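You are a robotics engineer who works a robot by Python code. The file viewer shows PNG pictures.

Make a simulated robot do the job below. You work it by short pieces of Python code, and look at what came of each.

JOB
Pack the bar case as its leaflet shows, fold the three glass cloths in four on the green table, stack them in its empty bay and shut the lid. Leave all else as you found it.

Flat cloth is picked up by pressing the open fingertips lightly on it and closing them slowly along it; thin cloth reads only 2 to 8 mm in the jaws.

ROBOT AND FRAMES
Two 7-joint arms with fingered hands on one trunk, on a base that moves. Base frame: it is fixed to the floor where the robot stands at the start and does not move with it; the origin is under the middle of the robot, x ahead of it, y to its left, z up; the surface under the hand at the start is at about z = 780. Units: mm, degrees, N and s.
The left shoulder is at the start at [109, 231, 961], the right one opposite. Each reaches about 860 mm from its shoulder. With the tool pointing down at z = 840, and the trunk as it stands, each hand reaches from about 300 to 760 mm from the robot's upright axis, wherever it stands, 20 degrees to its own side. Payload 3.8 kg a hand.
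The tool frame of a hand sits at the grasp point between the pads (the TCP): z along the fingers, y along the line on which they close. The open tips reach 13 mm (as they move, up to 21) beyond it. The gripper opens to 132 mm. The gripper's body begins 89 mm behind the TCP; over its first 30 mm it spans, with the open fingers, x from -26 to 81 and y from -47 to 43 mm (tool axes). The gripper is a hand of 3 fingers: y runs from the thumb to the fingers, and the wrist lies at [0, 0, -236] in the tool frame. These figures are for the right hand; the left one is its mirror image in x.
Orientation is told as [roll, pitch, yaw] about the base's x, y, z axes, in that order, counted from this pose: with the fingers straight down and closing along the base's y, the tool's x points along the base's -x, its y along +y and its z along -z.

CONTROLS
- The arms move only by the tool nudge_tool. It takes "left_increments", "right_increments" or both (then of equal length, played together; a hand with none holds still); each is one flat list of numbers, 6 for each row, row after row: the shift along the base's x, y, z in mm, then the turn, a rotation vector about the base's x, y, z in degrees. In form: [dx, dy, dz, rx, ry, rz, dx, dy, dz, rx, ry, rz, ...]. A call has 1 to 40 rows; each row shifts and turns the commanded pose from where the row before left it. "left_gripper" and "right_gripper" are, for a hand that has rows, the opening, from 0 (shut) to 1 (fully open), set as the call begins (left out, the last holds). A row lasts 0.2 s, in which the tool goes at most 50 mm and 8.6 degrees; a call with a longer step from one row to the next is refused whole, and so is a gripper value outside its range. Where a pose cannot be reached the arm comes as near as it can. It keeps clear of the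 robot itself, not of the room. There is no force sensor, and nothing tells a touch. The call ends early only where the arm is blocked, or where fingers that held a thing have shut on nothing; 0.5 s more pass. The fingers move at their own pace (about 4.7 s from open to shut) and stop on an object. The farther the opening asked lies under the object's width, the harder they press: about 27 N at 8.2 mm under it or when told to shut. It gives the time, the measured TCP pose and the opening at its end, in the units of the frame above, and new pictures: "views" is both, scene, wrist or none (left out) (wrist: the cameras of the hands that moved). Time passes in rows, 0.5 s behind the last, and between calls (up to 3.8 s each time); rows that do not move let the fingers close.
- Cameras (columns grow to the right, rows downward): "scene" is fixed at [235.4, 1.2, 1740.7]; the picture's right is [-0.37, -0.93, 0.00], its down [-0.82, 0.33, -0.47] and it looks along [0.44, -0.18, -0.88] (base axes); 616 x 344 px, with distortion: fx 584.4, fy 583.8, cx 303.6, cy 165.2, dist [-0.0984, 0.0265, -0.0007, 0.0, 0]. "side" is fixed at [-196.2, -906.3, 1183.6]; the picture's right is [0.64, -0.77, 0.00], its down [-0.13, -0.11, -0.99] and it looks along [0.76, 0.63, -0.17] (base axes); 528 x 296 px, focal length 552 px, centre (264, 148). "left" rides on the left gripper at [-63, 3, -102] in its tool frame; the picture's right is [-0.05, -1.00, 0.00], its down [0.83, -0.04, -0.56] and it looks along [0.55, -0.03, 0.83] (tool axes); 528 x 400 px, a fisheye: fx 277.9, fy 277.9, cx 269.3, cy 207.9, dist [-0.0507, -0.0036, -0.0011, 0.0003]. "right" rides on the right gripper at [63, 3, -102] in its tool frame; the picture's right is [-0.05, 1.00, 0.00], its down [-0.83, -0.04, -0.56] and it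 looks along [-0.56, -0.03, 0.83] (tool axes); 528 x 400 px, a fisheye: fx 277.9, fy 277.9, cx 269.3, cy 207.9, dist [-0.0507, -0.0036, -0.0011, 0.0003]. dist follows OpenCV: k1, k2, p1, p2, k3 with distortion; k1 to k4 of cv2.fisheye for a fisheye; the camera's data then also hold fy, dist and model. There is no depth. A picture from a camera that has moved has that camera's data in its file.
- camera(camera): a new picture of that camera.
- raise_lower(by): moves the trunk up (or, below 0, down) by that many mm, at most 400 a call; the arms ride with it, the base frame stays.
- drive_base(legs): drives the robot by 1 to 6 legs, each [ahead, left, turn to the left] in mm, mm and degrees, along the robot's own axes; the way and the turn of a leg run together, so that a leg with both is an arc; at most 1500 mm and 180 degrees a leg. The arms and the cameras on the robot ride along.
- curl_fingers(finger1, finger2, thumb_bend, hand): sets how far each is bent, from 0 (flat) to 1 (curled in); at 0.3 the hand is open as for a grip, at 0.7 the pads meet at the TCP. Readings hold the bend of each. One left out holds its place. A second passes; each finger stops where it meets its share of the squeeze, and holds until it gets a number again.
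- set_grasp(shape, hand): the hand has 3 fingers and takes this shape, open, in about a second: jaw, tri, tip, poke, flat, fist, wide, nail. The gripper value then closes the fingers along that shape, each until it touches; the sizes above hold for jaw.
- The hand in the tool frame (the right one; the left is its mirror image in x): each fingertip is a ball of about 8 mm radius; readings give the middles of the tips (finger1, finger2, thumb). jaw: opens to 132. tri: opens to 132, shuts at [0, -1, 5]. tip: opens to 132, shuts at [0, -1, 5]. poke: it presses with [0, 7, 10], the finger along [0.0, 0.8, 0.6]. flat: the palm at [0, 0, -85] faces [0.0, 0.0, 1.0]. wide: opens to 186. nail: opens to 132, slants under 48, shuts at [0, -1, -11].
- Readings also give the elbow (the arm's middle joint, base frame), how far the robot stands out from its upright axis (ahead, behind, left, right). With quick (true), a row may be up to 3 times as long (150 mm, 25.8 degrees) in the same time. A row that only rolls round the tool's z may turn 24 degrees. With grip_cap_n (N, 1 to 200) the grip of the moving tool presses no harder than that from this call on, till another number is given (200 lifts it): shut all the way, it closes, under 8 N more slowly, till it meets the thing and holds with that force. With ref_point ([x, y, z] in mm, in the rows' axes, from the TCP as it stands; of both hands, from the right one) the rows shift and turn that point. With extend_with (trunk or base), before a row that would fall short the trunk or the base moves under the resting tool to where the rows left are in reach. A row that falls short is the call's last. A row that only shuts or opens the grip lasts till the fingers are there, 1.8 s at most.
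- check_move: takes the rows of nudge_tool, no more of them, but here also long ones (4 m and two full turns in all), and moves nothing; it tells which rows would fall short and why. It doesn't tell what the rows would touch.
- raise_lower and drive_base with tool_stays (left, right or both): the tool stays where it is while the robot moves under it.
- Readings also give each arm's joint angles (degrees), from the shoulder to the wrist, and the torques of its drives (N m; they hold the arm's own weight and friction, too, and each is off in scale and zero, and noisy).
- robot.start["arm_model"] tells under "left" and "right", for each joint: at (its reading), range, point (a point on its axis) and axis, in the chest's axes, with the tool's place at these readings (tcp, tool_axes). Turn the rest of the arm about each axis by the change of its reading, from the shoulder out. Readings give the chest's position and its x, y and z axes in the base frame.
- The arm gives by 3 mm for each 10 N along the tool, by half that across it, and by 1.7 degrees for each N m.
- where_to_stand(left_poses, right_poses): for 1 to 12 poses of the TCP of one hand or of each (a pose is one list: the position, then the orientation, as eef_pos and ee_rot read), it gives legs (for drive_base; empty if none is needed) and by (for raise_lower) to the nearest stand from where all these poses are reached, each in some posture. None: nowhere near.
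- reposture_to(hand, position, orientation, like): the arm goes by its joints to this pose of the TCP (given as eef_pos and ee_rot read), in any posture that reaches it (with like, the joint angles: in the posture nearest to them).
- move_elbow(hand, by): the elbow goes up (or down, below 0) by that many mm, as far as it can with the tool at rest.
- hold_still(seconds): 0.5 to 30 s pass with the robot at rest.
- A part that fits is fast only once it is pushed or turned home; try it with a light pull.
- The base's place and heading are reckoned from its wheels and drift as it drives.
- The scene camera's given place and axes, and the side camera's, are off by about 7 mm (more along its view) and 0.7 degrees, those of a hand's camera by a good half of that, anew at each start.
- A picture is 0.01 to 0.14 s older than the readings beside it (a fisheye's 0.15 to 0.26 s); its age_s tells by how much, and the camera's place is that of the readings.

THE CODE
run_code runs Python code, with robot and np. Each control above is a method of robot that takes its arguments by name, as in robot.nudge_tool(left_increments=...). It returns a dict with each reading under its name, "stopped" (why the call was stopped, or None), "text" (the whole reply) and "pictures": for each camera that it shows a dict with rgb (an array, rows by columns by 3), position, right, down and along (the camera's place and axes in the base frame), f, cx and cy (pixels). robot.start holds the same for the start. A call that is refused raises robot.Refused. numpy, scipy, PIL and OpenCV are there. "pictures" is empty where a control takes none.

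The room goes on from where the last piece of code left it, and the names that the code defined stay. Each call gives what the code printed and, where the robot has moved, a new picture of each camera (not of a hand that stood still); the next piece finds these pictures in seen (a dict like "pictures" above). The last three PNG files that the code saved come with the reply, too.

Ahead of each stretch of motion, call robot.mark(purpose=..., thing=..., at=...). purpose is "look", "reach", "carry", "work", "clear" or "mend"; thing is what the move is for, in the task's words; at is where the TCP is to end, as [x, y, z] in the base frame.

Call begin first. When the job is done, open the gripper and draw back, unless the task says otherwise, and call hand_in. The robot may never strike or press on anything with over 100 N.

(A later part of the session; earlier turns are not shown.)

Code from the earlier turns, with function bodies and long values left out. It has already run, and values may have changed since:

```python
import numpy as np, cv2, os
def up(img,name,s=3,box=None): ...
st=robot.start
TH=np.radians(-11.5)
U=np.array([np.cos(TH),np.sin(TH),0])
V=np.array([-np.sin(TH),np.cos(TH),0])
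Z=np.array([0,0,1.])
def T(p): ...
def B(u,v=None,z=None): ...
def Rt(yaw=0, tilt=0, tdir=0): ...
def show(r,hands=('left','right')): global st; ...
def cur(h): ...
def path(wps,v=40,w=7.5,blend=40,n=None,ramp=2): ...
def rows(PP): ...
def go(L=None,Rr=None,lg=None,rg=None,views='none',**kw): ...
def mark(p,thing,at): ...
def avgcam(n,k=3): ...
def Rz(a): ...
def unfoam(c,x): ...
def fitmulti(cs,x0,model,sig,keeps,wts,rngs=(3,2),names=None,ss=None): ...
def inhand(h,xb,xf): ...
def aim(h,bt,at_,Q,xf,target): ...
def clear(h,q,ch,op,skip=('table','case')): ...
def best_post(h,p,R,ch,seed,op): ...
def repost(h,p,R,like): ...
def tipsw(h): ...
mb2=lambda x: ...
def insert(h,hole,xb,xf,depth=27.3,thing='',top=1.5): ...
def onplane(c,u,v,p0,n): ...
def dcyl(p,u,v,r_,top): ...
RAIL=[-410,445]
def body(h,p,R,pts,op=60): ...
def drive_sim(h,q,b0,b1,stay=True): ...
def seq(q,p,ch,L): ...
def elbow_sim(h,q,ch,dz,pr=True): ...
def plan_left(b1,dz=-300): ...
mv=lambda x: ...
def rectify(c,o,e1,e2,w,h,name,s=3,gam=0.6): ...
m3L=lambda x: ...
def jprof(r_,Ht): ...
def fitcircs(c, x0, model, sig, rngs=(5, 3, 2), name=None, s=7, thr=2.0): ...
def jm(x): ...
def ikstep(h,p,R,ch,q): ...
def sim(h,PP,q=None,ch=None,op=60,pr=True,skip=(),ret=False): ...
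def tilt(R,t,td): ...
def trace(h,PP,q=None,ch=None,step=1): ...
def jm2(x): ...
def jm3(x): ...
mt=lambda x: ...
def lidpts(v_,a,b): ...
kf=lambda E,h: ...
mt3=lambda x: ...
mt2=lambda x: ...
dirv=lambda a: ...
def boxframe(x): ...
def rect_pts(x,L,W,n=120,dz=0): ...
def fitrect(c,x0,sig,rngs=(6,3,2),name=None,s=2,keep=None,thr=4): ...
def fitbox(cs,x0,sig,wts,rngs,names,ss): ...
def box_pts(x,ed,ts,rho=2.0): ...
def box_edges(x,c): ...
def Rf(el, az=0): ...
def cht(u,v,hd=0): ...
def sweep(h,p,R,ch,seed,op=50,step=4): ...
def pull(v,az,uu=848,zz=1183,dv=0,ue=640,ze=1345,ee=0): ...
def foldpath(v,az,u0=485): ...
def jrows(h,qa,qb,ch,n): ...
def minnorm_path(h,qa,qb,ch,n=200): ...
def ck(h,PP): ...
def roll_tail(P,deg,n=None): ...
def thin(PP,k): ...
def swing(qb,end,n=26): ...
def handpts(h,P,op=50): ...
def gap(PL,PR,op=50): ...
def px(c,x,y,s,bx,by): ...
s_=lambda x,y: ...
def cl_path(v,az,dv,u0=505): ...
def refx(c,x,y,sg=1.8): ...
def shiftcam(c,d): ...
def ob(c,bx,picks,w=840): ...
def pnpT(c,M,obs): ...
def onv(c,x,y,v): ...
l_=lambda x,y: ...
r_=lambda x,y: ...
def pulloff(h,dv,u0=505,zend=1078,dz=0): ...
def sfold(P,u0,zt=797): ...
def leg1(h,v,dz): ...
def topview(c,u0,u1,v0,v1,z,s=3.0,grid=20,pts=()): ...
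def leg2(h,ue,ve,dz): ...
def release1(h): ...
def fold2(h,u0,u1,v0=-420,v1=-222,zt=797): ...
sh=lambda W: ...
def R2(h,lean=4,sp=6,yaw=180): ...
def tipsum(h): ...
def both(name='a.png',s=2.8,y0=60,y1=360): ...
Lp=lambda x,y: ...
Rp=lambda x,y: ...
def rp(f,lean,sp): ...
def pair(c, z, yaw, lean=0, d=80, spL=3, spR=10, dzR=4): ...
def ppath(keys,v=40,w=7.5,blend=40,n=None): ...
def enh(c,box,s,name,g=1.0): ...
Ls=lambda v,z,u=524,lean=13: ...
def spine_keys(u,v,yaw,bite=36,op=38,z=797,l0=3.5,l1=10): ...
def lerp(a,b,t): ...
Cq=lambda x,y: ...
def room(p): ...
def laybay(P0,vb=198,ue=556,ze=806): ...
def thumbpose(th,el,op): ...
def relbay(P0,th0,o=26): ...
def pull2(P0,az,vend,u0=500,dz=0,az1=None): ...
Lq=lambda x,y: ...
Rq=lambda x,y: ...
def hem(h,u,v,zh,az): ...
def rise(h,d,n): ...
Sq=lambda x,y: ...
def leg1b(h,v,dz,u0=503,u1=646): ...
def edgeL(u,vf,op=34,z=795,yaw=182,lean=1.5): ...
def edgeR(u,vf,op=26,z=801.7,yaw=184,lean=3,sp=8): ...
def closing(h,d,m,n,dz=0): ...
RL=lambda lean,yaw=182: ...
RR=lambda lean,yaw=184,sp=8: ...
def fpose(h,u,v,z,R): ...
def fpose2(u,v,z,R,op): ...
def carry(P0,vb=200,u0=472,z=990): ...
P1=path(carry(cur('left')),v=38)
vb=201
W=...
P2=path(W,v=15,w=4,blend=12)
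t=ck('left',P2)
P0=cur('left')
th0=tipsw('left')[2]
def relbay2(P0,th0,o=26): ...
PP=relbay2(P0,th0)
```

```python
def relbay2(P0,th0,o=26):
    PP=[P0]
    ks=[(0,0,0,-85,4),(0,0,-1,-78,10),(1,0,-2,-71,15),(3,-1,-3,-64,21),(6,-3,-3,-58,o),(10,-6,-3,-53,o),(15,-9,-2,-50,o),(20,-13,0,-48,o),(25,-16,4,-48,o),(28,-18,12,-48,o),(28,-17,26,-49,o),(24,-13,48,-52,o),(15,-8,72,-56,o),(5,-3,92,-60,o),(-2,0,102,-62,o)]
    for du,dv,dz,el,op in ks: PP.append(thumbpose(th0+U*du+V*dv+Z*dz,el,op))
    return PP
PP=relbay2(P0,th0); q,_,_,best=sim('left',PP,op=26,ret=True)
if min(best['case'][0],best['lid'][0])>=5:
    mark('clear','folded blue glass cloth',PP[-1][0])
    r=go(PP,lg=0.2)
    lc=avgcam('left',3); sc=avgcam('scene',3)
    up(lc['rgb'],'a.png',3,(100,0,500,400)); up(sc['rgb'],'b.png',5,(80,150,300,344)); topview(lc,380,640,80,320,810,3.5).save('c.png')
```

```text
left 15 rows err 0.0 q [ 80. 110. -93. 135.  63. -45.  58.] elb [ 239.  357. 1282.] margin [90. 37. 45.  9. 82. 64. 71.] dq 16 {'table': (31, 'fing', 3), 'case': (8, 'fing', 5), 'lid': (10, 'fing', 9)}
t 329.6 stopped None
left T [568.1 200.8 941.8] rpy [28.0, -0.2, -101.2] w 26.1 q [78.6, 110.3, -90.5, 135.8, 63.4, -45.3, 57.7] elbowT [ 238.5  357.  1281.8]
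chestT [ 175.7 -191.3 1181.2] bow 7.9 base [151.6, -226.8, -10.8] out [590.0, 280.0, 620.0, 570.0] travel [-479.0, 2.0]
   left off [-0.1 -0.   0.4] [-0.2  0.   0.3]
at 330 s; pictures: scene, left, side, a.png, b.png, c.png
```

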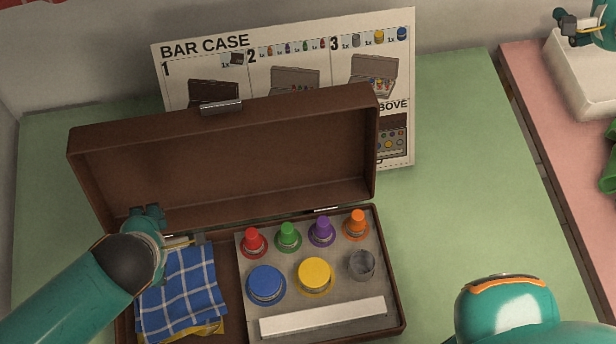

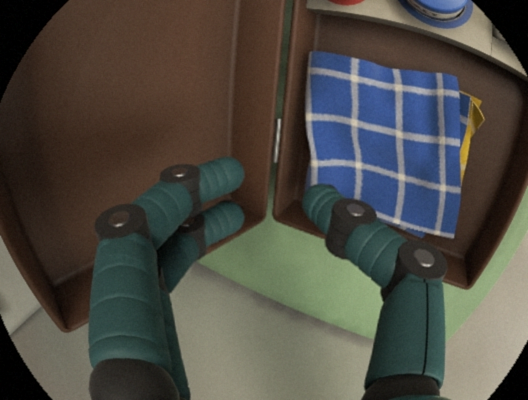

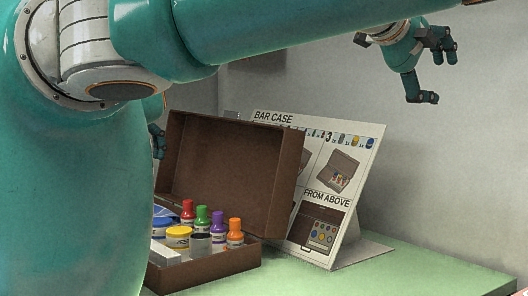

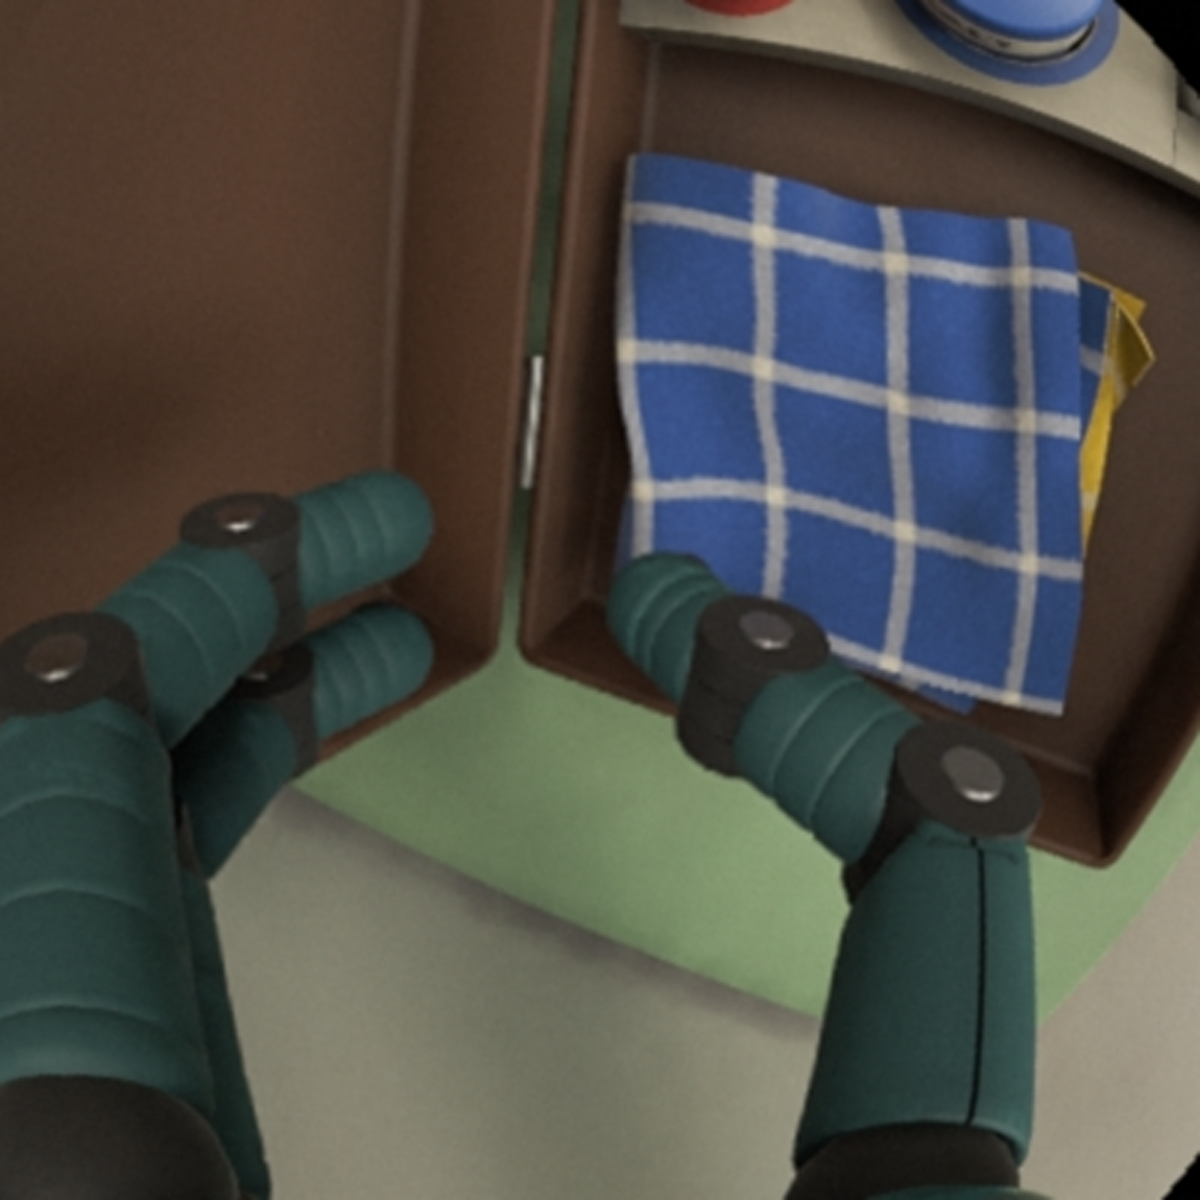

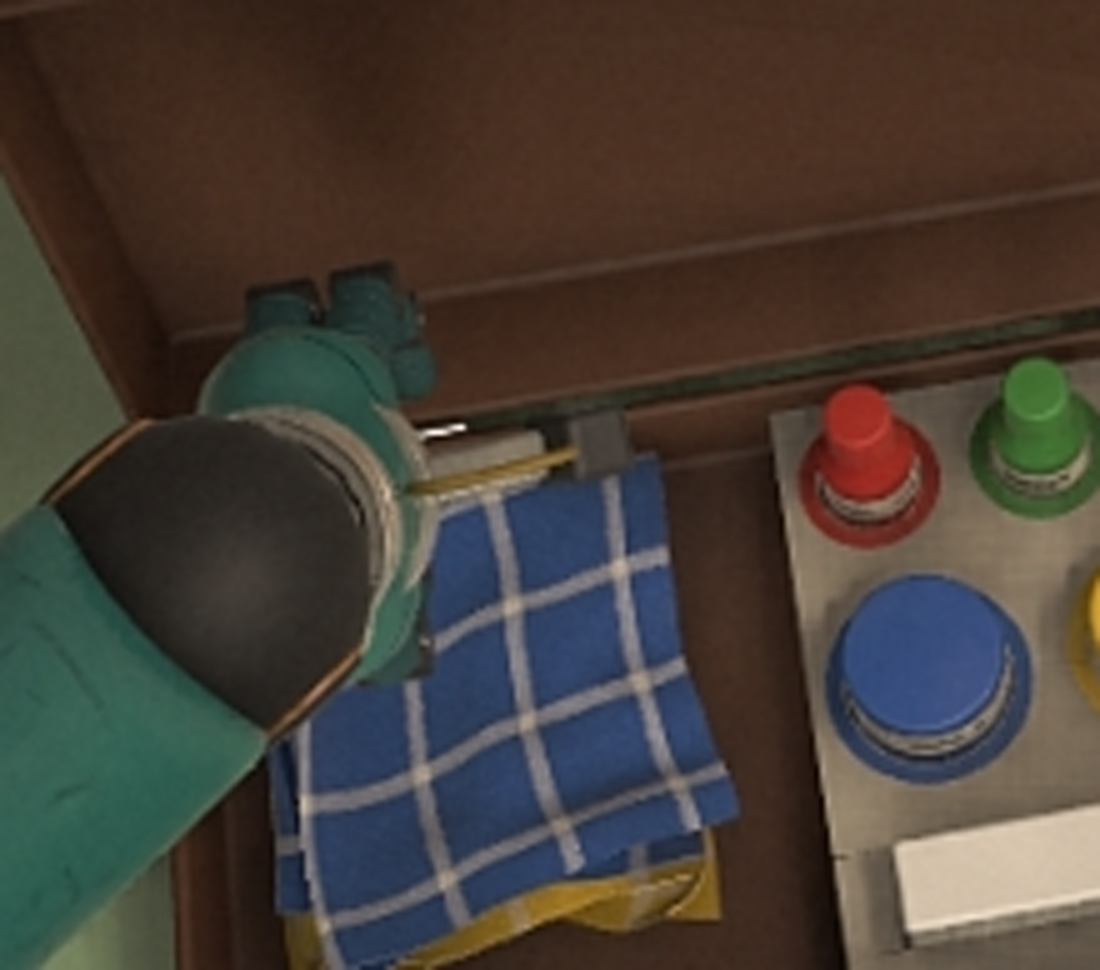

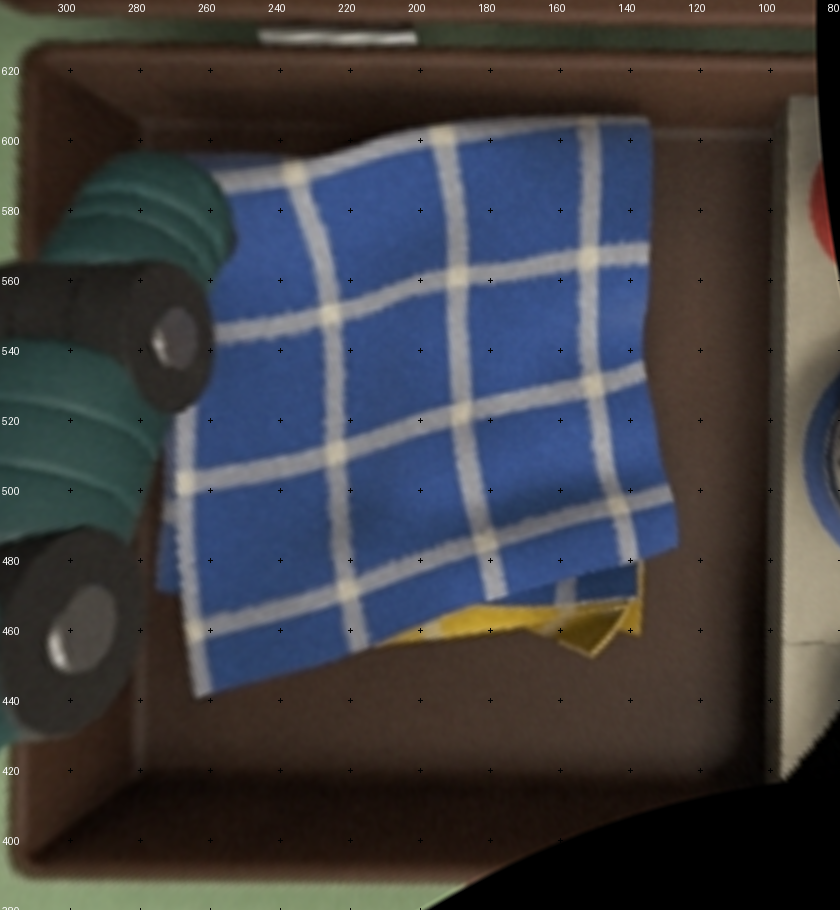

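```python
RAIL[:]=[190,445]
print(st['stands out'],T(st['chest position']))
def relto(P,u,v,hd):
    # pose P, given for the present stand, after the base has moved to (u,v,hd)
    Rr=Rz(hd); return (B(u,v,0)+Rr@(P[0]-B(191.5,-191,0)),Rr@P[1])
def inv_rel(P,u,v,hd):
    Rr=Rz(-hd); return (B(191.5,-191,0)+Rr@(P[0]-B(u,v,0)),Rr@P[1])
def pullA(P0,az,az1,dz=0,du=0,dv=0):
    u_,v_,z_=T(P0[0])
    return [P0,(B(802,v_,z_+38),Rf(17,az)),(B(738,v_+dv*.3,1322+dz),Rf(3,az)),(B(655,v_+dv*.7,1347+dz),Rf(-15,az1)),(B(620,v_+dv,1345+dz),Rf(-25,az1))]
for (u,v,hd) in [(191.5,-10,0),(191.5,-40,0),(185,-10,10),(191.5,-70,10),(191.5,-100,15),(191.5,-60,15),(191.5,-120,20)]:
    print('=====',u,v,hd); ch=cht(u,v,hd); azL=15; azR=30
    preL=(B(765,418-20,1160),Rf(21,azL)); preR=(B(770,207-40,1160),Rf(21,azR))
    pL=inv_rel(preL,u,v,hd); pR=inv_rel(preR,u,v,hd)
    pl,Rl=cur('left')
    qL=sim('left',path([(pl,Rl),(B(600,195,1040),Rf(-54)),(B(690,190,1135),Rf(-22)),pL]),op=50,pr=False); qR=sim('right',path([cur('right'),pR]),op=50,pr=False)
    PLb=path([preL,(B(841,418,1189),Rf(21,azL))]); PRb=path([preR,(B(840,207,1194),Rf(21,azR))])
    qL=sim('left',PLb,qL,ch,op=50,skip=('rail',)); qR=sim('right',PRb,qR,ch,op=50,skip=('rail',))
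    PLc,PRc=ppath(list(zip(pullA(PLb[-1],azL,azL,dv=-40),pullA(PRb[-1],azR,azR-5,dz=4,dv=-40))),v=36)
    qL=sim('left',PLc,qL,ch,op=5,skip=('rail',)); qR=sim('right',PRc,qR,ch,op=5,skip=('rail',))
```

```text
[590.0, 280.0, 620.0, 570.0] [ 175.7 -191.3 1181.2]
===== 191.5 -10 0
left 4 rows err 0.0 q [ 77.  80. -85. 101. -35. -66. 128.] elb [ 388.  501. 1215.] margin [ 93.  62.  60.  29. 127.  39.  44.] dq 6 {'lwall': (-69, 'upper', 1)}
right 4 rows err 0.0 q [ 91.   9. -76.  64. -42. -49. 118.] elb [ 529. -175. 1143.] margin [ 79.  32.  69.  59. 122.  55.  54.] dq 9 {'lid': (24, 'fore', 4), 'clasp': (17, 'palm', 1)}
left 11 rows err 0.0 q [117. 109. -64. 128.  75. -82.  61.] elb [ 238.  528. 1316.] margin [53. 37. 62. 14. 89. 33. 46.] dq 17 {'lwall': (-82, 'upper', 8)}
right 11 rows err 0.0 q [123.  23. -53.  98.  54. -92.  74.] elb [ 500. -198. 1355.] margin [ 47.  34.  72.  45. 110.  23.  57.] dq 12 {'lid': (37, 'fore', 1), 'clasp': (37, 'fore', 1)}
===== 191.5 -40 0
left 4 rows err 0.0 q [ 76.  83. -86.  98. -37. -63. 132.] elb [ 378.  478. 1219.] margin [ 94.  59.  59.  31. 125.  42.  40.] dq 6 {'lwall': (-45, 'upper', 1)}
right 4 rows err 0.0 q [ 93.   4. -77.  55. -42. -48. 121.] elb [ 519. -170. 1148.] margin [ 77.  27.  68.  53. 122.  55.  51.] dq 10 {'lid': (24, 'fore', 4), 'clasp': (17, 'palm', 1)}
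left 11 rows err 0.0 q [115. 114. -64. 126.  76. -77.  56.] elb [ 216.  501. 1308.] margin [55. 32. 61. 16. 88. 38. 42.] dq 18 {'lwall': (-54, 'upper', 8)}
right 11 rows err 0.0 q [124.  18. -52.  92.  52. -92.  73.] elb [ 496. -197. 1350.] margin [ 46.  28.  71.  51. 112.  23.  55.] dq 12 {'lid': (37, 'fore', 1), 'clasp': (37, 'fore', 1)}
===== 185 -10 10
left 4 rows err 0.0 q [ 79.  64. -81.  88. -37. -58. 126.] elb [ 368.  484. 1186.] margin [ 91.  77.  65.  40. 126.  47.  46.] dq 6 {'lwall': (-58, 'upper', 1)}
right 4 rows err 0.0 q [ 87.  23. -75.  75. -38. -56. 113.] elb [ 567. -189. 1143.] margin [ 83.  46.  70.  51. 125.  49.  59.] dq 7 {'lid': (24, 'fore', 4), 'clasp': (17, 'palm', 1)}
left 11 rows err 0.0 q [123.  96. -74. 121.  72. -74.  63.] elb [ 210.  516. 1341.] margin [47. 51. 66. 22. 92. 41. 48.] dq 16 {'lwall': (-72, 'upper', 7)}
right 11 rows err 0.0 q [120.  31. -53. 103.  55. -99.  77.] elb [ 533. -186. 1354.] margin [ 50.  47.  72.  39. 109.  16.  62.] dq 11 {'lid': (37, 'fore', 1), 'clasp': (37, 'fore', 1)}
===== 191.5 -70 10
left 4 rows err 0.0 q [ 78.  68. -81.  84. -42. -52. 134.] elb [ 352.  440. 1190.] margin [ 92.  71.  65.  43. 122.  53.  38.] dq 7 {'lwall': (-14, 'upper', 1)}
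right 4 rows err 0.0 q [ 91.  12. -78.  62. -37. -55. 116.] elb [ 558. -185. 1151.] margin [ 79.  35.  67.  60. 127.  48.  56.] dq 9 {'lid': (24, 'fore', 4), 'clasp': (17, 'palm', 1)}
left 11 rows err 0.0 q [124. 103. -79. 118.  75. -67.  53.] elb [ 178.  465. 1327.] margin [46. 44. 63. 26. 89. 48. 40.] dq 18 {'lwall': (-21, 'upper', 5)}
right 11 rows err 0.0 q [122.  20. -52.  91.  49. -99.  74.] elb [ 527. -185. 1345.] margin [ 48.  36.  70.  51. 115.  16.  59.] dq 11 {'lid': (37, 'fore', 1), 'clasp': (37, 'fore', 1)}
===== 191.5 -100 15
left 4 rows err 0.0 q [ 78.  61. -78.  74. -48. -45. 139.] elb [ 340.  401. 1175.] margin [ 92.  77.  68.  52. 116.  60.  33.] dq 7 {'lwall': (20, 'upper', 1)}
right 4 rows err 0.0 q [ 92.  13. -79.  60. -35. -57. 115.] elb [ 570. -188. 1154.] margin [ 78.  36.  67.  58. 129.  45.  57.] dq 9 {'lid': (24, 'fore', 4), 'clasp': (17, 'palm', 1)}
left 11 rows err 0.0 q [131.  99. -91. 111.  77. -59.  48.] elb [ 153.  427. 1341.] margin [39. 48. 54. 32. 87. 56. 36.] dq 20 {'lwall': (13, 'upper', 5)}
right 11 rows err 0.0 q [ 122.   19.  -53.   88.   46. -101.   74.] elb [ 535. -180. 1341.] margin [ 48.  37.  69.  54. 118.  14.  60.] dq 10 {'lid': (37, 'fore', 1), 'clasp': (37, 'fore', 1)}
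===== 191.5 -60 15
left 4 rows err 0.0 q [ 79.  60. -79.  79. -43. -50. 132.] elb [ 347.  436. 1176.] margin [ 91.  80.  67.  48. 121.  56.  40.] dq 7 {'lwall': (-14, 'upper', 1)}
right 4 rows err 0.0 q [ 89.  21. -77.  72. -35. -59. 112.] elb [ 586. -193. 1150.] margin [ 81.  44.  68.  54. 127.  44.  60.] dq 8 {'lid': (24, 'fore', 4), 'clasp': (17, 'palm', 1)}
left 11 rows err 0.0 q [127.  96. -84. 115.  74. -64.  55.] elb [ 169.  464. 1345.] margin [43. 51. 61. 28. 90. 51. 42.] dq 17 {'lwall': (-23, 'upper', 5)}
right 11 rows err 0.0 q [ 121.   26.  -53.   97.   51. -102.   77.] elb [ 547. -178. 1350.] margin [ 49.  45.  70.  45. 113.  13.  62.] dq 11 {'lid': (37, 'fore', 1), 'clasp': (37, 'fore', 1)}
===== 191.5 -120 20
left 4 rows err 0.0 q [ 79.  52. -75.  63. -56. -38. 145.] elb [ 334.  364. 1161.] margin [ 91.  75.  71.  61. 108.  67.  27.] dq 8 {}
right 4 rows err 0.0 q [ 91.  17. -79.  62. -33. -60. 114.] elb [ 585. -192. 1155.] margin [ 79.  40.  67.  60. 130.  42.  58.] dq 8 {'lid': (24, 'fore', 4), 'clasp': (17, 'palm', 1)}
left 11 rows err 0.0 q [ 141.   92. -106.  105.   81.  -49.   45.] elb [ 132.  389. 1367.] margin [29. 55. 41. 39. 83. 66. 31.] dq 21 {}
right 11 rows err 0.0 q [ 121.   20.  -53.   86.   45. -103.   75.] elb [ 544. -176. 1340.] margin [ 49.  41.  69.  54. 119.  12.  61.] dq 10 {'lid': (37, 'fore', 1), 'clasp': (37, 'fore', 1)}
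at 330 s; pictures: none, as the robot has not moved
```

```python
S=(182,-122,20); ch=cht(*S)
parkL=(B(735,110,1150),Rf(5,-5)); parkR=(B(790,-250,1165),Rf(10,10))
for P in (parkL,parkR): print(T(relto(P,*S)[0]).round(0))
pl,Rl=cur('left')
WL=[(pl,Rl),(B(598,190,1040),Rf(-54)),(B(680,150,1128),Rf(-22)),parkL]; WR=[cur('right'),parkR]
n=len(path(WL))-1; PL=path(WL,n=n); PR=path(WR,n=n); qL=sim('left',PL,op=50); qR=sim('right',PR,op=50)
print(robot.check_move(left_increments=rows(PL),right_increments=rows(PR))['text'][:200])
# clearance while riding
for f in (0,.25,.5,.75,1):
    s=(191.5+(S[0]-191.5)*f,-191+(S[1]+191)*f,S[2]*f); c_=cht(*s)
    for h,P,q in (('left',parkL,qL),('right',parkR,qR)):
        P_=relto(P,*s); _,_,_,best=sim(h,[P_,P_],q,c_,op=50,pr=False,ret=True); print(f,h,{k:v[:2] for k,v in best.items() if v[0]<70})
azL,azR=12,28
preL=(B(768,418-16,1160),Rf(21,azL)); preR=(B(772,207-36,1162),Rf(21,azR))
qL=sim('left',path([relto(parkL,*S),preL,(B(841,418,1189),Rf(21,azL))]),qL,ch,op=50,skip=('rail',)); qR=sim('right',path([relto(parkR,*S),preR,(B(840,207,1194),Rf(21,azR))]),qR,ch,op=50,skip=('rail',))
endL=(B(640,60,1345),Rf(-24,0)); endR=(B(640,-150,1349),Rf(-24,10))
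def pullB(P0,az,E,dz=0):
    u_,v_,z_=T(P0[0]); E=relto(E,*S); e=T(E[0])
    return [P0,(B(802,v_,z_+38),Rf(17,az)),(B(738,v_-5,1322+dz),Rf(3,az)),(B(650,v_-30,1347+dz),Rf(-14,az+3)),E]
PLc,PRc=ppath(list(zip(pullB((B(841,418,1192),Rf(21,azL)),azL,endL),pullB((B(840,207,1197),Rf(21,azR)),azR,endR,4))),v=34)
qL=sim('left',PLc,qL,ch,op=5,skip=('rail',)); qR=sim('right',PRc,qR,ch,op=5,skip=('rail',)); print(gap(PLc,PRc,5).min(),[round(float(np.linalg.norm(a[0]-b[0]))) for a,b in zip(PLc,PRc)])
def pullC(P0,vend,az,dz=0,u0=497):
    v_=T(P0[0])[1]; dv=vend-v_
    return [P0,(B(595,v_+dv*0.12,1332+dz),Rf(-38,az)),(B(555,v_+dv*0.6,1250+dz),Rf(-60,az/2)),(B(u0+10,vend,1135+dz),Rf(-84,0)),(B(u0,vend,1078+dz),Rf(-90,0))]
PLd,PRd=ppath(list(zip(pullC(endL,-204,0),pullC(endR,-414,10,4))),v=34); sim('left',PLd,qL,op=5); sim('right',PRd,qR,op=5)
```

```text
[ 590.  347. 1150.]
[ 765.   27. 1165.]
left 13 rows err 0.0 q [ 74.  93. -81. 133. -26. -58. 119.] elb [ 327.  347. 1240.] margin [82. 33. 57.  3. 94. 57. 53.] dq 14 {'lid': (30, 'fing', 7), 'clasp': (19, 'fing', 13)}
right 13 rows err 0.0 q [ 80.  50. -74. 117. -21. -75.  98.] elb [ 502. -582. 1154.] margin [ 81.  65.  73.  15. 122.  40.  74.] dq 6 {}
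every row is in reach
left fingertips at the last pose, as now bent (base frame): [[742.0, -51.0, 1172.0], [749.0, -28.0, 1171.0], [748.0, -41.0, 1128.0]]
right fingertips at the last pose, as now ben
0 left {'lid': (38, 'fing'), 'clasp': (19, 'fing')}
0 right {}
0.25 left {'lid': (39, 'fing'), 'clasp': (64, 'fing')}
0.25 right {}
0.5 left {'lwall': (51, 'upper'), 'lid': (52, 'fing')}
0.5 right {'lid': (55, 'palm')}
0.75 left {'lwall': (32, 'upper')}
0.75 right {'lid': (54, 'palm')}
1 left {'lwall': (18, 'upper')}
1 right {'lid': (54, 'palm'), 'clasp': (45, 'fing')}
left 9 rows err 0.0 q [ 80.  51. -76.  57. -64. -35. 154.] elb [ 332.  357. 1161.] margin [ 90.  56.  66.  14. 100.  58.  18.] dq 12 {'lwall': (17, 'upper', 2)}
right 8 rows err 0.0 q [ 90.  14. -76.  57. -35. -59. 113.] elb [ 569. -183. 1148.] margin [ 80.  37.  70.  30. 129.  39.  59.] dq 11 {'lid': (25, 'fore', 7), 'clasp': (19, 'palm', 4)}
left 15 rows err 0.0 q [ 154.   95. -103.  131.   76.  -70.   71.] elb [  91.  381. 1376.] margin [15. 52. 25. 13. 88. 45. 22.] dq 20 {}
right 15 rows err 0.0 q [ 118.   37.  -50.  111.   55. -106.   79.] elb [ 568. -267. 1347.] margin [ 52.  38.  72.  33. 109.   8.  62.] dq 8 {}
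58 [211, 211, 211, 211, 211, 211, 209, 206, 204, 198, 193, 194, 199, 204, 208, 210]
left 15 rows err 0.0 q [132.  41. -93. 114. 123. -70.  90.] elb [ 472.   82. 1399.] margin [17. 53. 47. 14. 41. 32. 82.] dq 8 {}
right 15 rows err 0.0 q [101.  85. -68. 133. 114. -91.  72.] elb [ 381. -689. 1300.] margin [46. 62. 79. 11. 47.  9. 88.] dq 10 {}
at 330 s; pictures: scene, side
```

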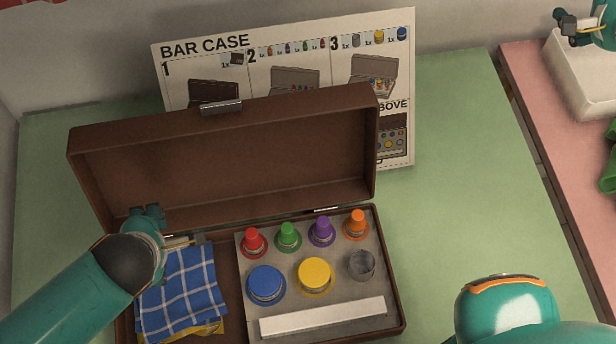

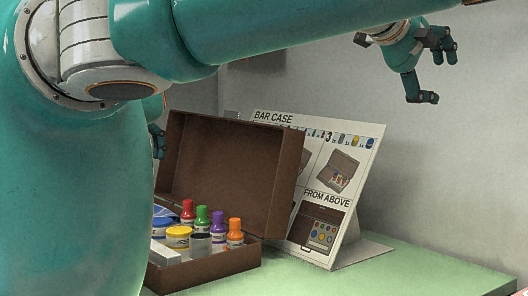

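```python
parkL=(B(800,40,1170),Rf(12,-8)); parkR=(B(800,-250,1165),Rf(14,10))
for P in (parkL,parkR): print(T(relto(P,*S)[0]).round(0))
WL=[(pl,Rl),(B(598,190,1040),Rf(-54)),(B(690,135,1140),Rf(-20)),parkL]; WR=[cur('right'),parkR]
n=len(path(WL))-1; PL=path(WL,n=n); PR=path(WR,n=n); qL=sim('left',PL,op=50); qR=sim('right',PR,op=50)
t=robot.check_move(left_increments=rows(PL),right_increments=rows(PR))['text']; print(t[:100])
for f in (0,.25,.5,.75,1):
    s=(191.5+(S[0]-191.5)*f,-191+(S[1]+191)*f,S[2]*f); c_=cht(*s)
    for h,P,q in (('left',parkL,qL),('right',parkR,qR)):
        P_=relto(P,*s); _,_,_,best=sim(h,[P_,P_],q,c_,op=50,pr=False,ret=True); print(f,h,{k:v[:2] for k,v in best.items() if v[0]<90})
PP=path([relto(parkL,*S),preL,(B(841,418,1189),Rf(21,azL))]); trace('left',PP,qL,ch)
```

```text
[ 675.  303. 1170.]
[ 774.   31. 1165.]
left 14 rows err 0.0 q [ 75.  75. -76. 120. -29. -59. 115.] elb [ 406.  309. 1198.] margin [82. 33. 57.  3. 94. 56. 57.] dq 12 {'lid': (32, 'fing', 4), 'clasp': (29, 'fing', 11)}
right 14 rows err 0.0 q [ 78.  48. -74. 113. -27. -74. 100.] elb [ 502. -578. 1142.] margin [ 81.  65.  73.  15. 122.  41.  72.] dq 6 {}
every row is in reach
left fingertips at the last pose, as now bent (base frame): [[789.0, -132.0, 1
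0 left {'lid': (59, 'palm'), 'clasp': (35, 'palm'), 'leaf': (81, 'fing')}
0 right {'leaf': (76, 'fing')}
0.25 left {'lid': (55, 'palm'), 'clasp': (31, 'fing'), 'rail': (86, 'fing')}
0.25 right {'lid': (70, 'palm'), 'leaf': (75, 'fing')}
0.5 left {'lwall': (75, 'upper'), 'lid': (56, 'fing'), 'clasp': (64, 'fing'), 'rail': (78, 'fing')}
0.5 right {'lid': (50, 'wrist'), 'leaf': (78, 'fing')}
0.75 left {'lwall': (48, 'upper'), 'lid': (50, 'fing')}
0.75 right {'lid': (49, 'wrist'), 'leaf': (83, 'fing')}
1 left {'lwall': (26, 'upper'), 'lid': (61, 'fing')}
1 right {'lid': (48, 'palm'), 'clasp': (41, 'fing')}
1 [ 683.  312. 1169.] [ 74.  75. -76. 117. -31. -57. 117.] [ 215.  421. 1196.]
2 [ 699.  329. 1167.] [ 73.  73. -76. 111. -35. -54. 121.] [ 222.  419. 1189.]
3 [ 723.  355. 1165.] [ 72.  70. -75. 102. -42. -50. 127.] [ 234.  414. 1177.]
4 [ 748.  380. 1162.] [ 72.  66. -74.  92. -49. -47. 134.] [ 250.  407. 1164.]
5 [ 777.  400. 1166.] [ 73.  62. -74.  80. -56. -43. 141.] [ 273.  395. 1156.]
6 [ 809.  411. 1176.] [ 76.  57. -73.  70. -60. -39. 147.] [ 301.  379. 1154.]
7 [ 830.  416. 1185.] [ 78.  53. -74.  62. -63. -36. 151.] [ 321.  365. 1156.]
8 [ 841.  418. 1189.] [ 79.  51. -73.  57. -65. -34. 153.] [ 331.  357. 1156.]
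at 330 s; pictures: scene, side
```

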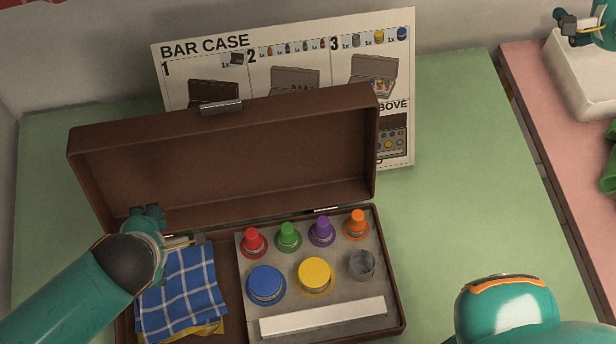

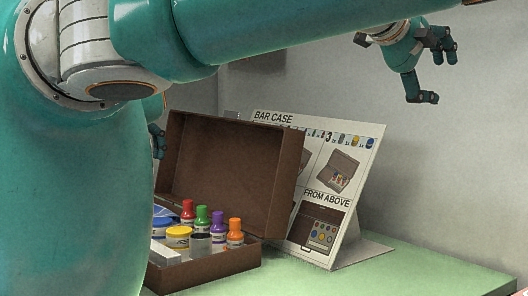

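```python
S=(184,-138,21); ch=cht(*S); azL=12
preL=(B(768,402,1160),Rf(21,azL))
WL=[(pl,Rl),(B(598,225,1040),Rf(-52,3)),(B(680,330,1130),Rf(-18,8)),preL]
n=len(path(WL))-1; PL=path(WL,n=n); PR=path(WR,n=n); qL=sim('left',PL,op=50); trace('left',PL,step=2); qR=sim('right',PR,op=50)
t=robot.check_move(left_increments=rows(PL),right_increments=rows(PR))['text']; print(t[:100])
for f in (0,.25,.5,.75,1):
    s=(191.5+(S[0]-191.5)*f,-191+(S[1]+191)*f,S[2]*f); c_=cht(*s)
    qL=sim('left',[preL]*3,qL,c_,op=50)
qL=sim('left',path([preL,(B(841,418,1189),Rf(21,azL))]),qL,ch,op=50,skip=('rail',)); qR=sim('right',path([relto(parkR,*S),preR,(B(840,207,1194),Rf(21,azR))]),qR,ch,op=50,skip=('rail',))
```

```text
left 15 rows err 0.0 q [  92.   95. -122.   92.  -55.  -64.  166.] elb [ 319.  345. 1262.] margin [65. 24. 22.  8. 94. 51.  6.] dq 23 {'lid': (30, 'fing', 7)}
1 [572. 204. 954.] [ 79. 112. -90. 136.  64. -45.  57.] [ 232.  356. 1285.]
3 [ 590.  218. 1012.] [ 84. 117. -86. 136.  70. -46.  53.] [ 205.  353. 1295.]
5 [ 621.  255. 1066.] [ 85. 121. -85. 133.  62. -38.  56.] [ 179.  350. 1300.]
7 [ 655.  298. 1103.] [ 87. 123. -91. 128.  40. -28.  72.] [ 171.  350. 1297.]
9 [ 688.  335. 1131.] [  99.  120. -107.  122.   -0.  -25.  105.] [ 183.  355. 1283.]
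11 [ 720.  363. 1144.] [ 105.  113. -122.  113.  -39.  -36.  142.] [ 223.  358. 1279.]
13 [ 752.  389. 1155.] [  98.  101. -125.  100.  -53.  -55.  161.] [ 286.  352. 1275.]
15 [ 768.  402. 1160.] [  92.   95. -122.   92.  -55.  -64.  166.] [ 319.  345. 1262.]
right 15 rows err 0.0 q [ 78.  48. -74. 113. -27. -74. 100.] elb [ 502. -578. 1142.] margin [ 81.  65.  73.  15. 122.  41.  72.] dq 6 {}
every row is in reach
left fingertips at the last pose, as now bent (base frame): [[830.0, 228.0, 11
left 2 rows err 0.0 q [  90.   95. -120.   92.  -55.  -63.  166.] elb [ 318.  347. 1261.] margin [ 79.  52.  26.  52. 109.  52.   6.] dq 1 {}
left 2 rows err 0.0 q [  89.   87. -115.   90.  -53.  -61.  163.] elb [ 310.  358. 1251.] margin [ 80.  60.  30.  54. 111.  53.   9.] dq 1 {}
left 2 rows err 0.0 q [  89.   79. -110.   87.  -52.  -59.  160.] elb [ 302.  366. 1239.] margin [ 80.  68.  35.  57. 112.  55.  11.] dq 1 {}
left 2 rows err 0.0 q [  89.   71. -106.   83.  -52.  -57.  158.] elb [ 294.  370. 1226.] margin [ 81.  76.  40.  61. 112.  58.  14.] dq 1 {}
left 2 rows err 0.0 q [  89.   62. -102.   79.  -52.  -54.  156.] elb [ 287.  371. 1212.] margin [ 81.  85.  44.  65. 112.  61.  15.] dq 1 {}
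left 4 rows err 0.0 q [ 88.  50. -94.  53. -60. -40. 166.] elb [ 341.  332. 1189.] margin [ 81.  73.  46.  51. 104.  63.   6.] dq 9 {}
right 8 rows err 0.0 q [ 90.  12. -75.  53. -36. -58. 112.] elb [ 566. -182. 1146.] margin [ 80.  35.  71.  33. 128.  40.  60.] dq 11 {'lid': (25, 'fore', 7), 'clasp': (16, 'palm', 4)}
at 330 s; pictures: scene, side
```

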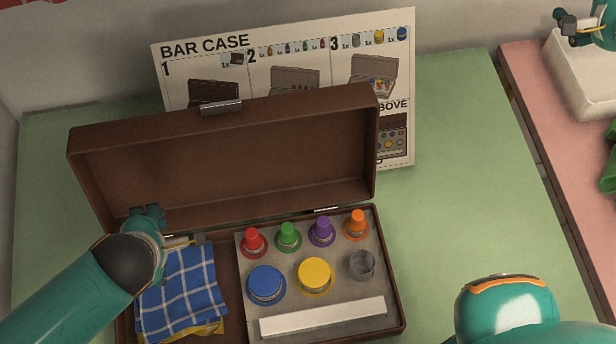

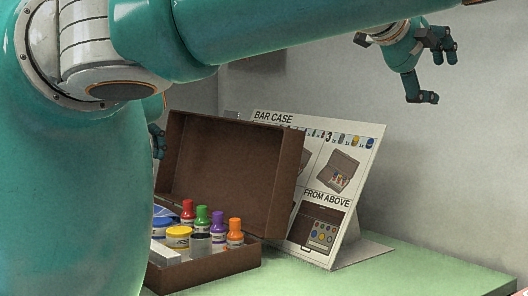

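```python
azL=6; preL=(B(768,405,1160),Rf(21,azL))
WL=[(pl,Rl),(B(598,225,1040),Rf(-52,0)),(B(680,330,1130),Rf(-18,3)),preL]
n=len(path(WL))-1; PL=path(WL,n=n); PR=path(WR,n=n); qL=sim('left',PL,op=50)
t=robot.check_move(left_increments=rows(PL),right_increments=rows(PR))['text']; print(t[:100])
if t.startswith('every'):
    mark('reach','red glass cloth',B(841,418,1189))
    r=go(PL,PR,lg=0.38,rg=0.38,grip_cap_n=15)
    lc=avgcam('left',3); rc=avgcam('right',3); sd=avgcam('side',6); sc=avgcam('scene',4)
    up(lc['rgb'],'a.png',2.6); up(sd['rgb'],'c.png',10,(180,0,290,70)); topview(sc,380,640,80,320,810,3.5).save('b.png')
    home=dict(lc=lc,rc=rc,sd=sd,sc=sc,st=st)
```

```text
left 15 rows err 0.0 q [ 53.  97. -75.  88. -69. -52. 171.] elb [ 289.  361. 1222.] margin [37. 23.  4.  8. 92. 62.  1.] dq 34 {'lid': (30, 'fing', 7)}
every row is in reach
left fingertips at the last pose, as now bent (base frame): [[830.0, 232.0, 11
t 333.5 stopped None
left T [ 768.5  404.7 1160.2] rpy [111.1, 0.3, -95.5] w 49.8 q [64.3, 96.7, -89.1, 88.0, -67.6, -55.1, 172.8] elbowT [ 296.7  357.3 1233. ]
right T [ 799.9 -250.  1165.2] rpy [104.0, -0.1, -91.6] w 50.2 q [78.0, 48.0, -75.1, 113.1, -27.4, -73.8, 100.7] elbowT [ 501.2 -577.8 1146.1]
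chestT [ 174.4 -191.7 1181.9] bow 7.5 base [151.6, -226.9, -10.8] out [640.0, 280.0, 630.0, 450.0] travel [-479.0, 2.0]
   left off [ 0.5 -0.3  0.2] [ 0.3 -0.1 -0. ]
   right off [-0.1 -0.   0.2] [-0.1  0.  -0.1]
at 334 s; pictures: scene, right, left, side, a.png, c.png, b.png
```

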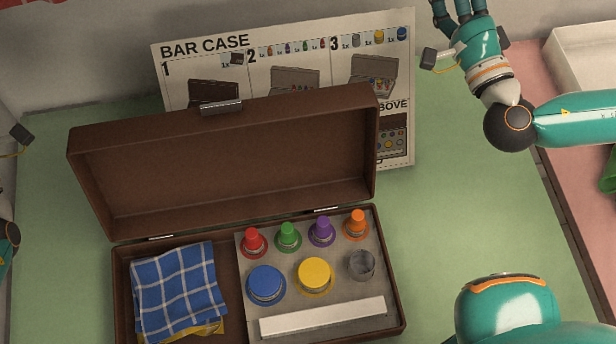

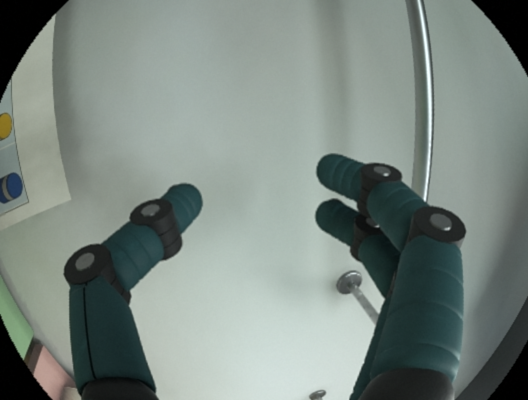

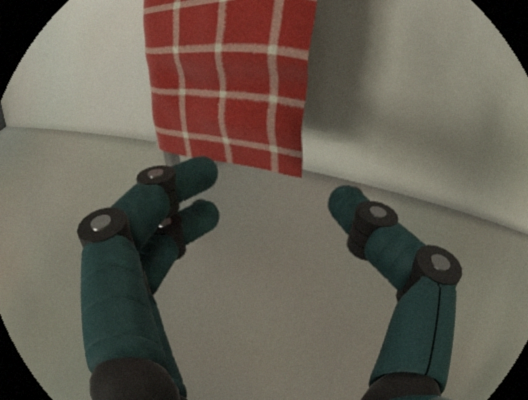

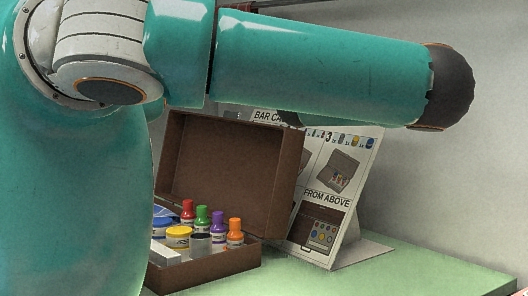

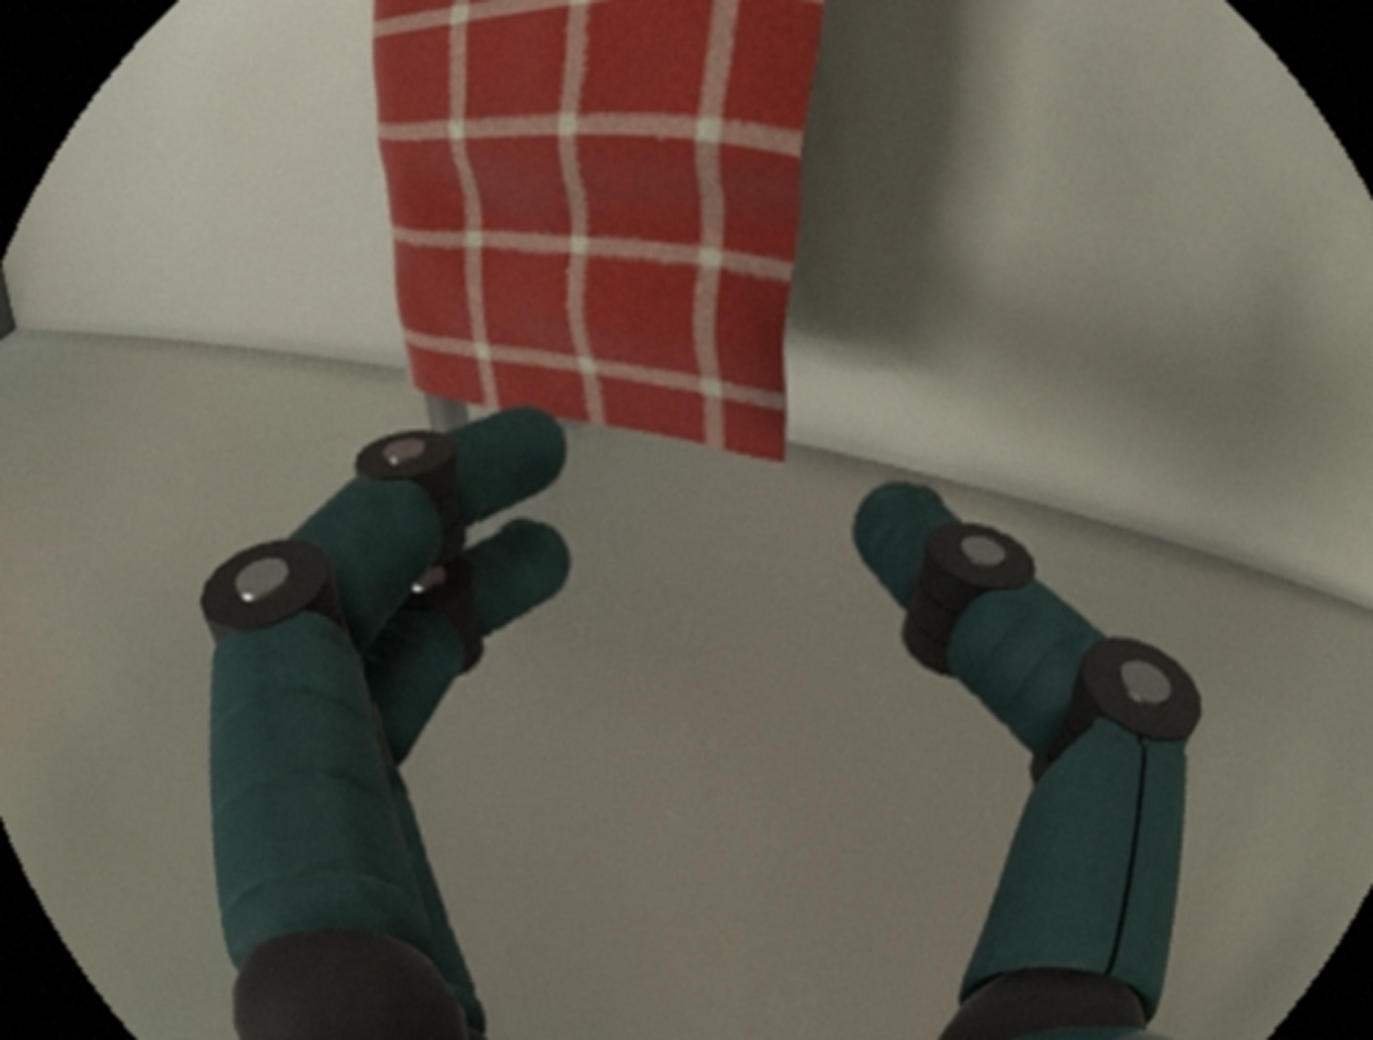

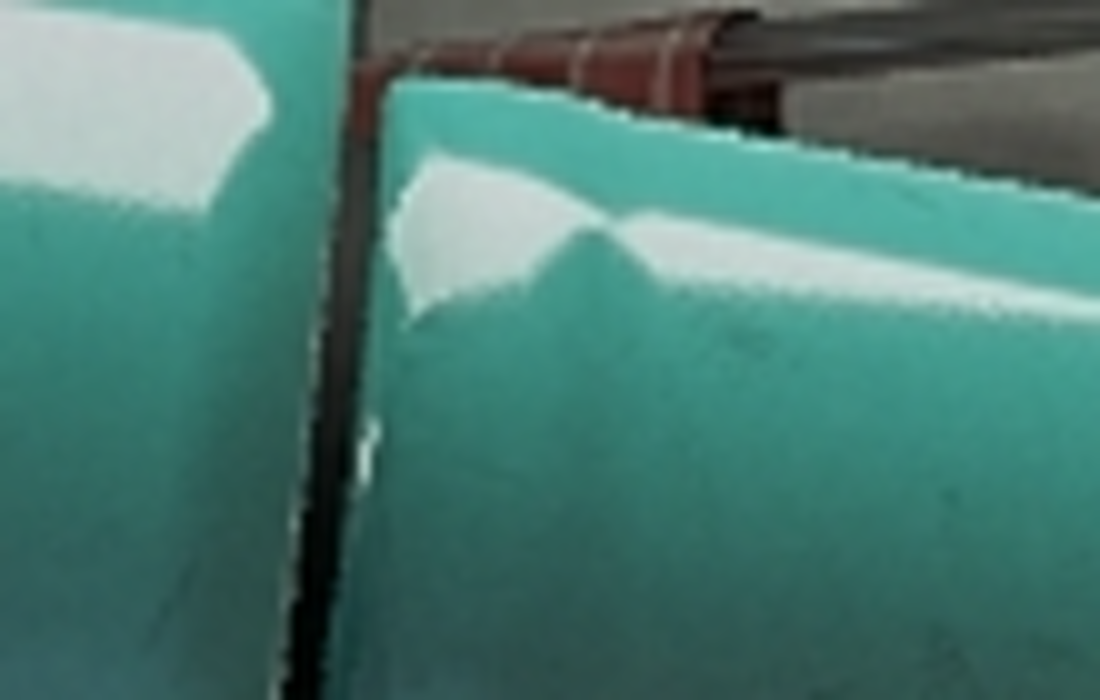

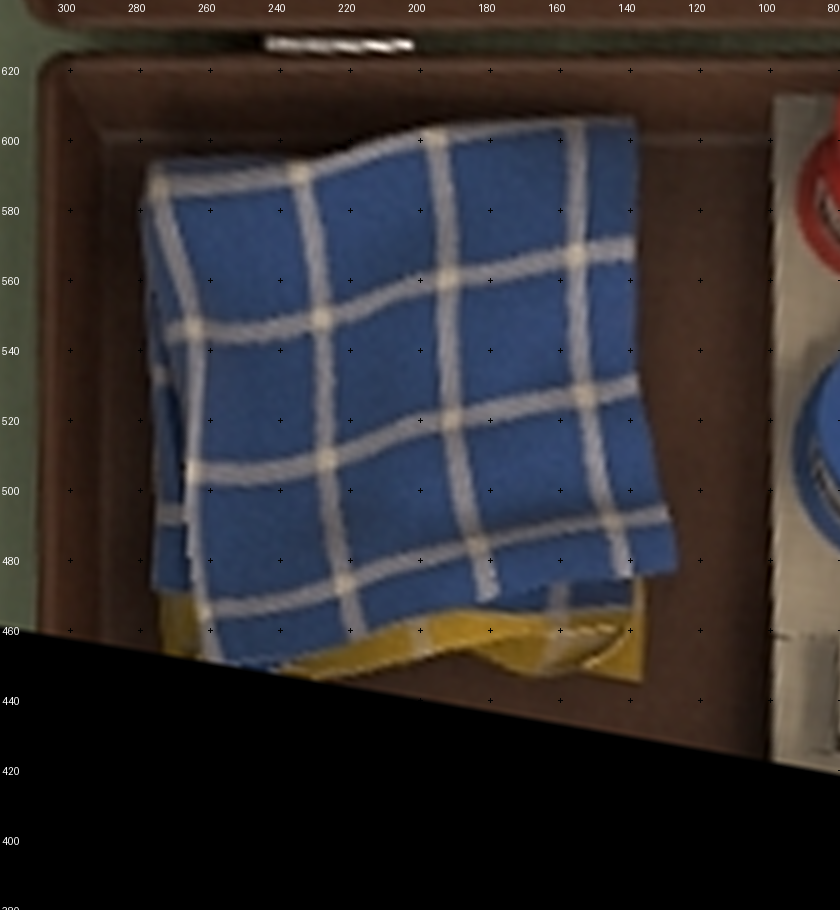

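```python
r=robot.drive_base(legs=[[-2,53,20.5]],tool_stays='left'); show(r); print(r['text'][:500])
b_=r['robot x, y, heading']; print(T(np.array([b_[0],b_[1],0])),b_[2]-np.degrees(TH))
lc=avgcam('left',3); rc=avgcam('right',3); sd=avgcam('side',6); sc=avgcam('scene',4)
up(lc['rgb'],'a.png',2.6); up(rc['rgb'],'b.png',2.6); up(sd['rgb'],'c.png',10,(180,0,290,70))
```

```text
t 337.0 stopped None
left T [ 767.5  404.3 1159.8] rpy [111.1, 0.5, -95.1] w 49.8 q [77.9, 63.0, -84.4, 73.9, -68.8, -42.7, 163.0] elbowT [ 266.1  377.6 1174.9]
right T [ 770.3   17.8 1165. ] rpy [104.0, -0.1, -71.0] w 50.2 q [78.2, 48.2, -75.0, 113.3, -27.3, -73.9, 100.6] elbowT [ 606.8 -393.9 1145. ]
chestT [ 165.  -147.  1181.6] bow 7.7 base [147.8, -171.7, 9.7] out [780.0, 280.0, 530.0, 450.0] travel [-479.0, 3.0]
clock: 337.0
left_eef_pos: [832.7, 243.2, 1159.8]
left_ee_rot: [111.1, 0.5, -95.1]
left_grip_width: 49.8
left_shape: jaw
left_bend: [0.55, 0.55, 0.55]
left_fingertips: [[-12.6, 33.1, 5.2], [11.8, 33.1, 4.5], [-0.3, -34.2, 4.5]]
left_joint angles: [77.9, 63.0, -84.4, 73.9, -68.8, -42.7, 163.0]
left_joint torques: [17.37, 6.63, 7.91, -0.9, -0.14, -0.94, -0.2]
left_elbow: [336.0, 317.0, 1174.9]
right_eef_pos: [758.4, -136.1, 1165.0]
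right_ee_rot: [104.0, -0.1, -71.0]
right_grip_width: 50.2
right_sh
[ 179.1 -138.8    0. ] 21.2
at 337 s; pictures: scene, right, side, a.png, b.png, c.png
```

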